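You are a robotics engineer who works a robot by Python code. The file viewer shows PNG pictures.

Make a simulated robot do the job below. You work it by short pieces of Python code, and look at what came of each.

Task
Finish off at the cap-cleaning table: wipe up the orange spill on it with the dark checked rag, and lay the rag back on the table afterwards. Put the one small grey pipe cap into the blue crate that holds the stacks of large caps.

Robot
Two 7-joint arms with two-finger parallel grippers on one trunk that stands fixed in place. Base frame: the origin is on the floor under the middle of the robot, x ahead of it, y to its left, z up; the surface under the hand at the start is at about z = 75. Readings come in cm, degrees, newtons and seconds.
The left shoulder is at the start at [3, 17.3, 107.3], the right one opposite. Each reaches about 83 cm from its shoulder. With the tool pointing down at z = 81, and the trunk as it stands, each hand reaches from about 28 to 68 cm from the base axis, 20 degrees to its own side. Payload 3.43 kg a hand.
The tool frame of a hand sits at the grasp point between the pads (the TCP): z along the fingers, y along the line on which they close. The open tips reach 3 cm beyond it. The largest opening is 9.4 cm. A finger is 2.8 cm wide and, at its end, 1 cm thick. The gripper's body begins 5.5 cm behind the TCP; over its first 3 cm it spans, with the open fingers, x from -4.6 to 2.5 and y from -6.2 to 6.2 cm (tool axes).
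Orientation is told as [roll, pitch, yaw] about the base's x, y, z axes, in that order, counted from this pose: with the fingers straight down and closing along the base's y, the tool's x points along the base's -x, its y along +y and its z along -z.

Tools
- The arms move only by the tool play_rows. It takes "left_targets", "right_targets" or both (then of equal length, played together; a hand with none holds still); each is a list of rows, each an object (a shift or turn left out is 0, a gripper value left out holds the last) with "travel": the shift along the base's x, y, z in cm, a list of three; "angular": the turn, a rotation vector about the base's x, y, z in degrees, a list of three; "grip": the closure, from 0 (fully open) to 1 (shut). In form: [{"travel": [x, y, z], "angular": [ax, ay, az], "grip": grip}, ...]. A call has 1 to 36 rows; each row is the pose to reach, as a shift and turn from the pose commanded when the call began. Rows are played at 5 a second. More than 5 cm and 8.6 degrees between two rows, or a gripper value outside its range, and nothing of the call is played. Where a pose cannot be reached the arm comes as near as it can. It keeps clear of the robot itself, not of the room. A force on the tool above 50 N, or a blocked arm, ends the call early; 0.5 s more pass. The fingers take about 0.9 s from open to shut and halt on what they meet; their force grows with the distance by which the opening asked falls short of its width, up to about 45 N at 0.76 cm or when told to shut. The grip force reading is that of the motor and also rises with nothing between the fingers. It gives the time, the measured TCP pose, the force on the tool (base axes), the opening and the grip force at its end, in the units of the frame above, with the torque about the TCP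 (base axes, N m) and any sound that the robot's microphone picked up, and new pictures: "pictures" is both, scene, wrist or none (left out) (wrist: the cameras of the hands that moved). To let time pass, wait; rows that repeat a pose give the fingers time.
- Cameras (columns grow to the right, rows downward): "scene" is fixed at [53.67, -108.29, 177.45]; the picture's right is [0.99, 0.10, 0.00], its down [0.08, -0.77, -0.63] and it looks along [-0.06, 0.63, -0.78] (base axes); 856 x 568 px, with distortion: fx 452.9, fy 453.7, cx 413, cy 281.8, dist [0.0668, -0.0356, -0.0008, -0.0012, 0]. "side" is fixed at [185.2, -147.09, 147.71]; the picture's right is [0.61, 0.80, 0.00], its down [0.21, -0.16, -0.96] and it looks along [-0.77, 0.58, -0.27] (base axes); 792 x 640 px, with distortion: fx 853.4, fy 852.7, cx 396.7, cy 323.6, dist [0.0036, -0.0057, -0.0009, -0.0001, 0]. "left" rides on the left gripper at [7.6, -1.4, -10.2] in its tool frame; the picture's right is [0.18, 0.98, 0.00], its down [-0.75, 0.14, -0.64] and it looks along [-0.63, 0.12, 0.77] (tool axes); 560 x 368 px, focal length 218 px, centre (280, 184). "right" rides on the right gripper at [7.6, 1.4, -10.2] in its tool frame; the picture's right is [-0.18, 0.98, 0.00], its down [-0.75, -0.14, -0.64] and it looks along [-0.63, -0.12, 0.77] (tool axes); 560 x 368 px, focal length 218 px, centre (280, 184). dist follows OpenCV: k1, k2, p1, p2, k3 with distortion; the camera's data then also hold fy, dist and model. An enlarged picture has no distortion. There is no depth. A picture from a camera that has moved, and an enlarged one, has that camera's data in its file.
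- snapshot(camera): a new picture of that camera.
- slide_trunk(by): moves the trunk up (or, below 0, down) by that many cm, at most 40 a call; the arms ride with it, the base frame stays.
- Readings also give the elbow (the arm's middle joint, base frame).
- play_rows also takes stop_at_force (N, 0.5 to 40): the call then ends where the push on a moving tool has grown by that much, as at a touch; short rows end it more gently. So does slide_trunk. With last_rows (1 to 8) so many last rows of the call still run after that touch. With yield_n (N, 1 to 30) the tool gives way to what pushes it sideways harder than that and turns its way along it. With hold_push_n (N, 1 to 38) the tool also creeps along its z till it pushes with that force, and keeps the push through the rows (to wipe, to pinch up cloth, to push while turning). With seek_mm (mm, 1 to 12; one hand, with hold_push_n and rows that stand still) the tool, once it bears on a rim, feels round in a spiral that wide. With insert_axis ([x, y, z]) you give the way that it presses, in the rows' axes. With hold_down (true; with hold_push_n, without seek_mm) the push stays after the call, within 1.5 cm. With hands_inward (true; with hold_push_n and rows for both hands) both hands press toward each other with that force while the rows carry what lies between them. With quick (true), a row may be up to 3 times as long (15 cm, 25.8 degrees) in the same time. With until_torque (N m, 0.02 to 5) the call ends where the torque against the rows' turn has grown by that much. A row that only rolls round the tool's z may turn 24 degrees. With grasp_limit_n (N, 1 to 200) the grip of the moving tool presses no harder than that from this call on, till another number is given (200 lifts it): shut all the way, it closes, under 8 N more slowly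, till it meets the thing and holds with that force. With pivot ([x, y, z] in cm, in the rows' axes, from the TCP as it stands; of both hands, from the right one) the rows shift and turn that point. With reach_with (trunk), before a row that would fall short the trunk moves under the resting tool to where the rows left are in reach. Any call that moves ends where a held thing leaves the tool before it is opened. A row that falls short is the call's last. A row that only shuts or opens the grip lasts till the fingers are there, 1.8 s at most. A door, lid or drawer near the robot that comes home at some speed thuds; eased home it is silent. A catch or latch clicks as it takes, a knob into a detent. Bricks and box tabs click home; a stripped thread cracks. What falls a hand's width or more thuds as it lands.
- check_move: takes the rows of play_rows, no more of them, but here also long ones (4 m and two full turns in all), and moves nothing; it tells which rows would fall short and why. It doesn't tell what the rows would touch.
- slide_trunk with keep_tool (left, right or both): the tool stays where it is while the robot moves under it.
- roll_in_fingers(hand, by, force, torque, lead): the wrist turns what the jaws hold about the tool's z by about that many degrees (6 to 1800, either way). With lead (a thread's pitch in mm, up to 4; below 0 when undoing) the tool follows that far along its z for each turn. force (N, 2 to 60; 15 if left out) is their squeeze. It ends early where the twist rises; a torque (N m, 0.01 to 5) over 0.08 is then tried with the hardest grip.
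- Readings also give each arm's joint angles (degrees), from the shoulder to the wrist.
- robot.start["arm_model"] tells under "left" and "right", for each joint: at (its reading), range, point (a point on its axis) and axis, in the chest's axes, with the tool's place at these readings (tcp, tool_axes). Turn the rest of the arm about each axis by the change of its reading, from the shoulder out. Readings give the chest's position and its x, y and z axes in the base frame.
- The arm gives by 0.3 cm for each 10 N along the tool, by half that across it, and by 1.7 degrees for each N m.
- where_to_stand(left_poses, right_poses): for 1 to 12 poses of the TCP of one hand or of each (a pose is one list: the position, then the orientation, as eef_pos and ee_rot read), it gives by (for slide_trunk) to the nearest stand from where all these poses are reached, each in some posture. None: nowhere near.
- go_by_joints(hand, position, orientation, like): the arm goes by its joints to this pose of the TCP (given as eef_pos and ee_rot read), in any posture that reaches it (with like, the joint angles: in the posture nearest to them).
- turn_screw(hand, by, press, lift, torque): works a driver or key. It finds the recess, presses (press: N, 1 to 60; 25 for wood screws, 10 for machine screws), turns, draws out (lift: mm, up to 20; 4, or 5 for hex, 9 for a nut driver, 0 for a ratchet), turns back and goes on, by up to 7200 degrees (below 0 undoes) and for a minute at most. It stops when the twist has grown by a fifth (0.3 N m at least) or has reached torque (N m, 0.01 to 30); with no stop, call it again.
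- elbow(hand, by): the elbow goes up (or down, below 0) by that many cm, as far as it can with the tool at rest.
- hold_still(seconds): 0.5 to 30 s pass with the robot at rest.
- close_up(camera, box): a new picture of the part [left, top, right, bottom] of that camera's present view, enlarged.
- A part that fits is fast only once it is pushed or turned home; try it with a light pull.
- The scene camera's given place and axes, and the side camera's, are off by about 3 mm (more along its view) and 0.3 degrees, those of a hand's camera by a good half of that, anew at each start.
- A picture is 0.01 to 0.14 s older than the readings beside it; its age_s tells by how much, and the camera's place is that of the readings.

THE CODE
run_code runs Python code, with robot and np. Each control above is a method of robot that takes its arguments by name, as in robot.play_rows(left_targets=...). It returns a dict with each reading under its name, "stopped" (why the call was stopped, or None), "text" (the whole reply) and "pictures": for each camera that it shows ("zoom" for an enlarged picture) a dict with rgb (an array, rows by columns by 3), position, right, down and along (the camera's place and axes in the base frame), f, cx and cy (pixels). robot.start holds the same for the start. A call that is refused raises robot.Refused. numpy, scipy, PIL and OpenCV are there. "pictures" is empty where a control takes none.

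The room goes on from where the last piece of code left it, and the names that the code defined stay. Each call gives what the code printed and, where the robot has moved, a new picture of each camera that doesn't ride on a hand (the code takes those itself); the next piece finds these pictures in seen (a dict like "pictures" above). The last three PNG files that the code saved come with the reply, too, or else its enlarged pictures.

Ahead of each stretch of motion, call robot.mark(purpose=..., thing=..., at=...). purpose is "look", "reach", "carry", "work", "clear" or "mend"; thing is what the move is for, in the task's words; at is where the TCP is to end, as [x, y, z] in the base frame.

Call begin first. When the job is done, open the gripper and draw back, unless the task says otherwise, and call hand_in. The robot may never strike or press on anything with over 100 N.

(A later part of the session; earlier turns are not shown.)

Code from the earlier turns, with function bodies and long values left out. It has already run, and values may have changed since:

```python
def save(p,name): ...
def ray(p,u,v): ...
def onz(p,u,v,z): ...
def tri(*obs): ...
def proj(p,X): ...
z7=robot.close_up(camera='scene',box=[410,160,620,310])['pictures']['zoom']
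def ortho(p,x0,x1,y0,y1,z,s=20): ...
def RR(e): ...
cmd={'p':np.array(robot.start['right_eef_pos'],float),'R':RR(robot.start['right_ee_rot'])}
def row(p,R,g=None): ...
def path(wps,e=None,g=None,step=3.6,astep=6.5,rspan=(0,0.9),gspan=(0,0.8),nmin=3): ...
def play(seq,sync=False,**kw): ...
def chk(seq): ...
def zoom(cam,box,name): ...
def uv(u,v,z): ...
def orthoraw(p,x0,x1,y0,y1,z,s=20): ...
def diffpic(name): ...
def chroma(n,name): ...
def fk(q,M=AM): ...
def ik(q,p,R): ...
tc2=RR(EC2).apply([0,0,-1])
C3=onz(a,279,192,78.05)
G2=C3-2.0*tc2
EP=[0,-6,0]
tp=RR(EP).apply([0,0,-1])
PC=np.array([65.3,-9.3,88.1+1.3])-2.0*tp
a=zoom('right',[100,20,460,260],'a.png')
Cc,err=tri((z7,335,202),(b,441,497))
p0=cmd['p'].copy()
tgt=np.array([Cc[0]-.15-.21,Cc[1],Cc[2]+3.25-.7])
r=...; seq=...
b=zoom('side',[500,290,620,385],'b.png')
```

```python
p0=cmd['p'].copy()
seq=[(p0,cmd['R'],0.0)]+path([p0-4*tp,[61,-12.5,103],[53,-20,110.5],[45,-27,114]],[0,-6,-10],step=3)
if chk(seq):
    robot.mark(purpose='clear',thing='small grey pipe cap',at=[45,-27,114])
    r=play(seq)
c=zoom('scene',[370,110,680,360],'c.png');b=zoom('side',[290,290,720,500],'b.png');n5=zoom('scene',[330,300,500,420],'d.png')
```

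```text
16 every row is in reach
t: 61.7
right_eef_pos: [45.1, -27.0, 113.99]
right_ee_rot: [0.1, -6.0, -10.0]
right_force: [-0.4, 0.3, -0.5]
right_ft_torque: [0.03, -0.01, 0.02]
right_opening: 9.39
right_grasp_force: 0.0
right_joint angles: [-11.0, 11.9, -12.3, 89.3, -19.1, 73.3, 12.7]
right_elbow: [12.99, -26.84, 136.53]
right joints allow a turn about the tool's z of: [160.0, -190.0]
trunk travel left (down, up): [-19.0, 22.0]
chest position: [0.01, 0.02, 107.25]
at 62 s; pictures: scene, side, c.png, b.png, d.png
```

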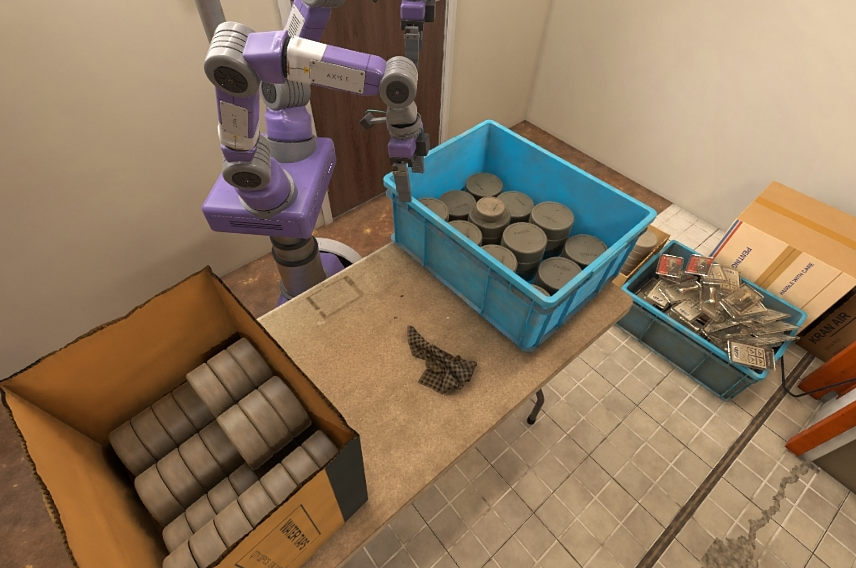

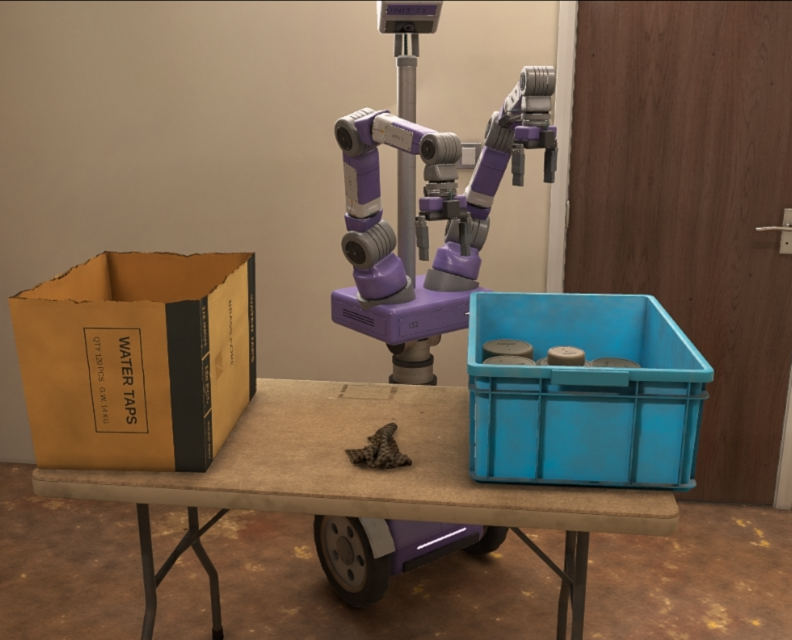

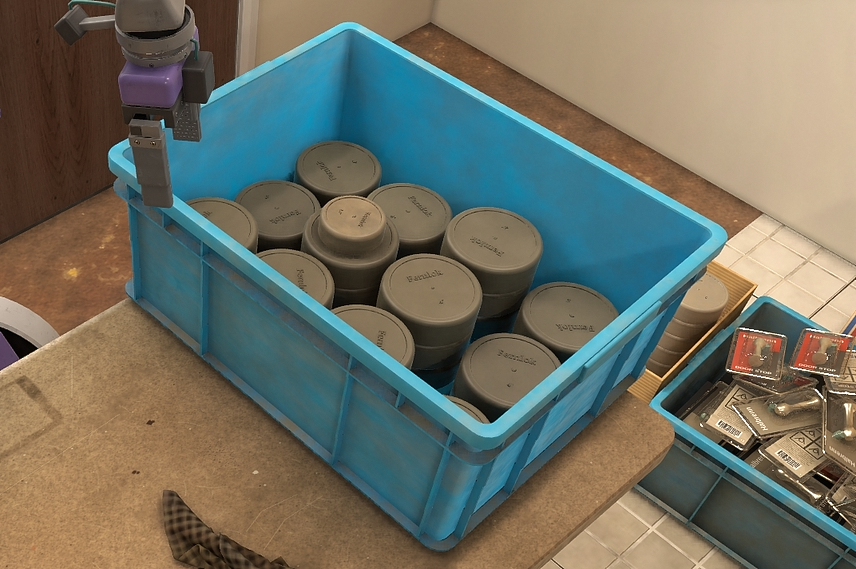

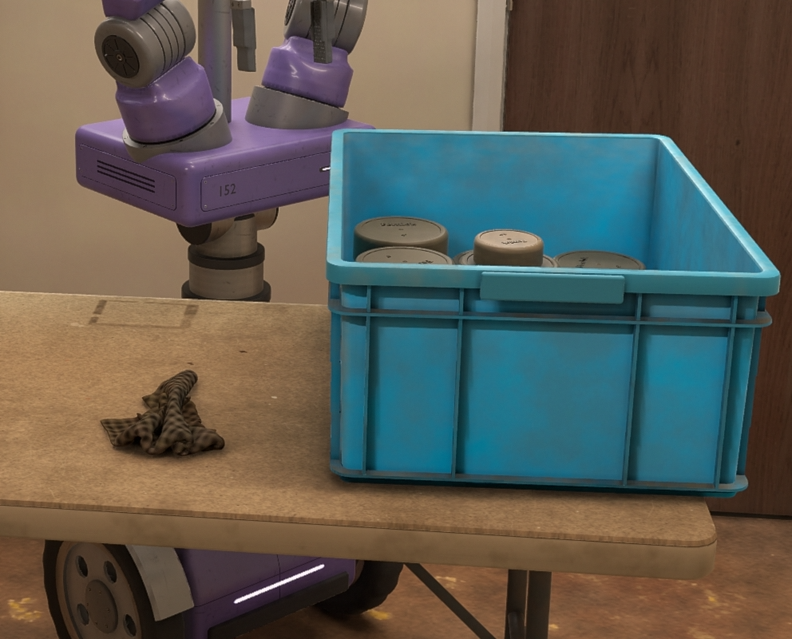

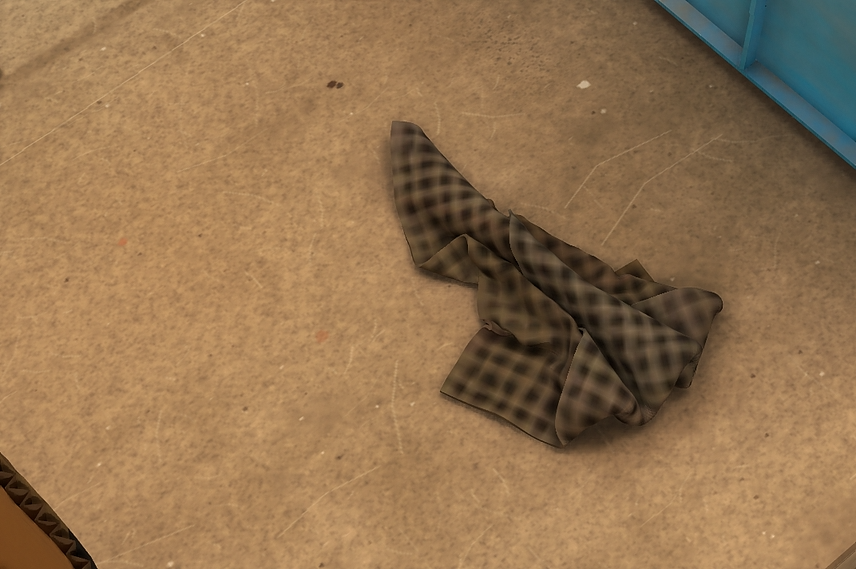

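Request:
hand_in()

```text
Handed in.
```

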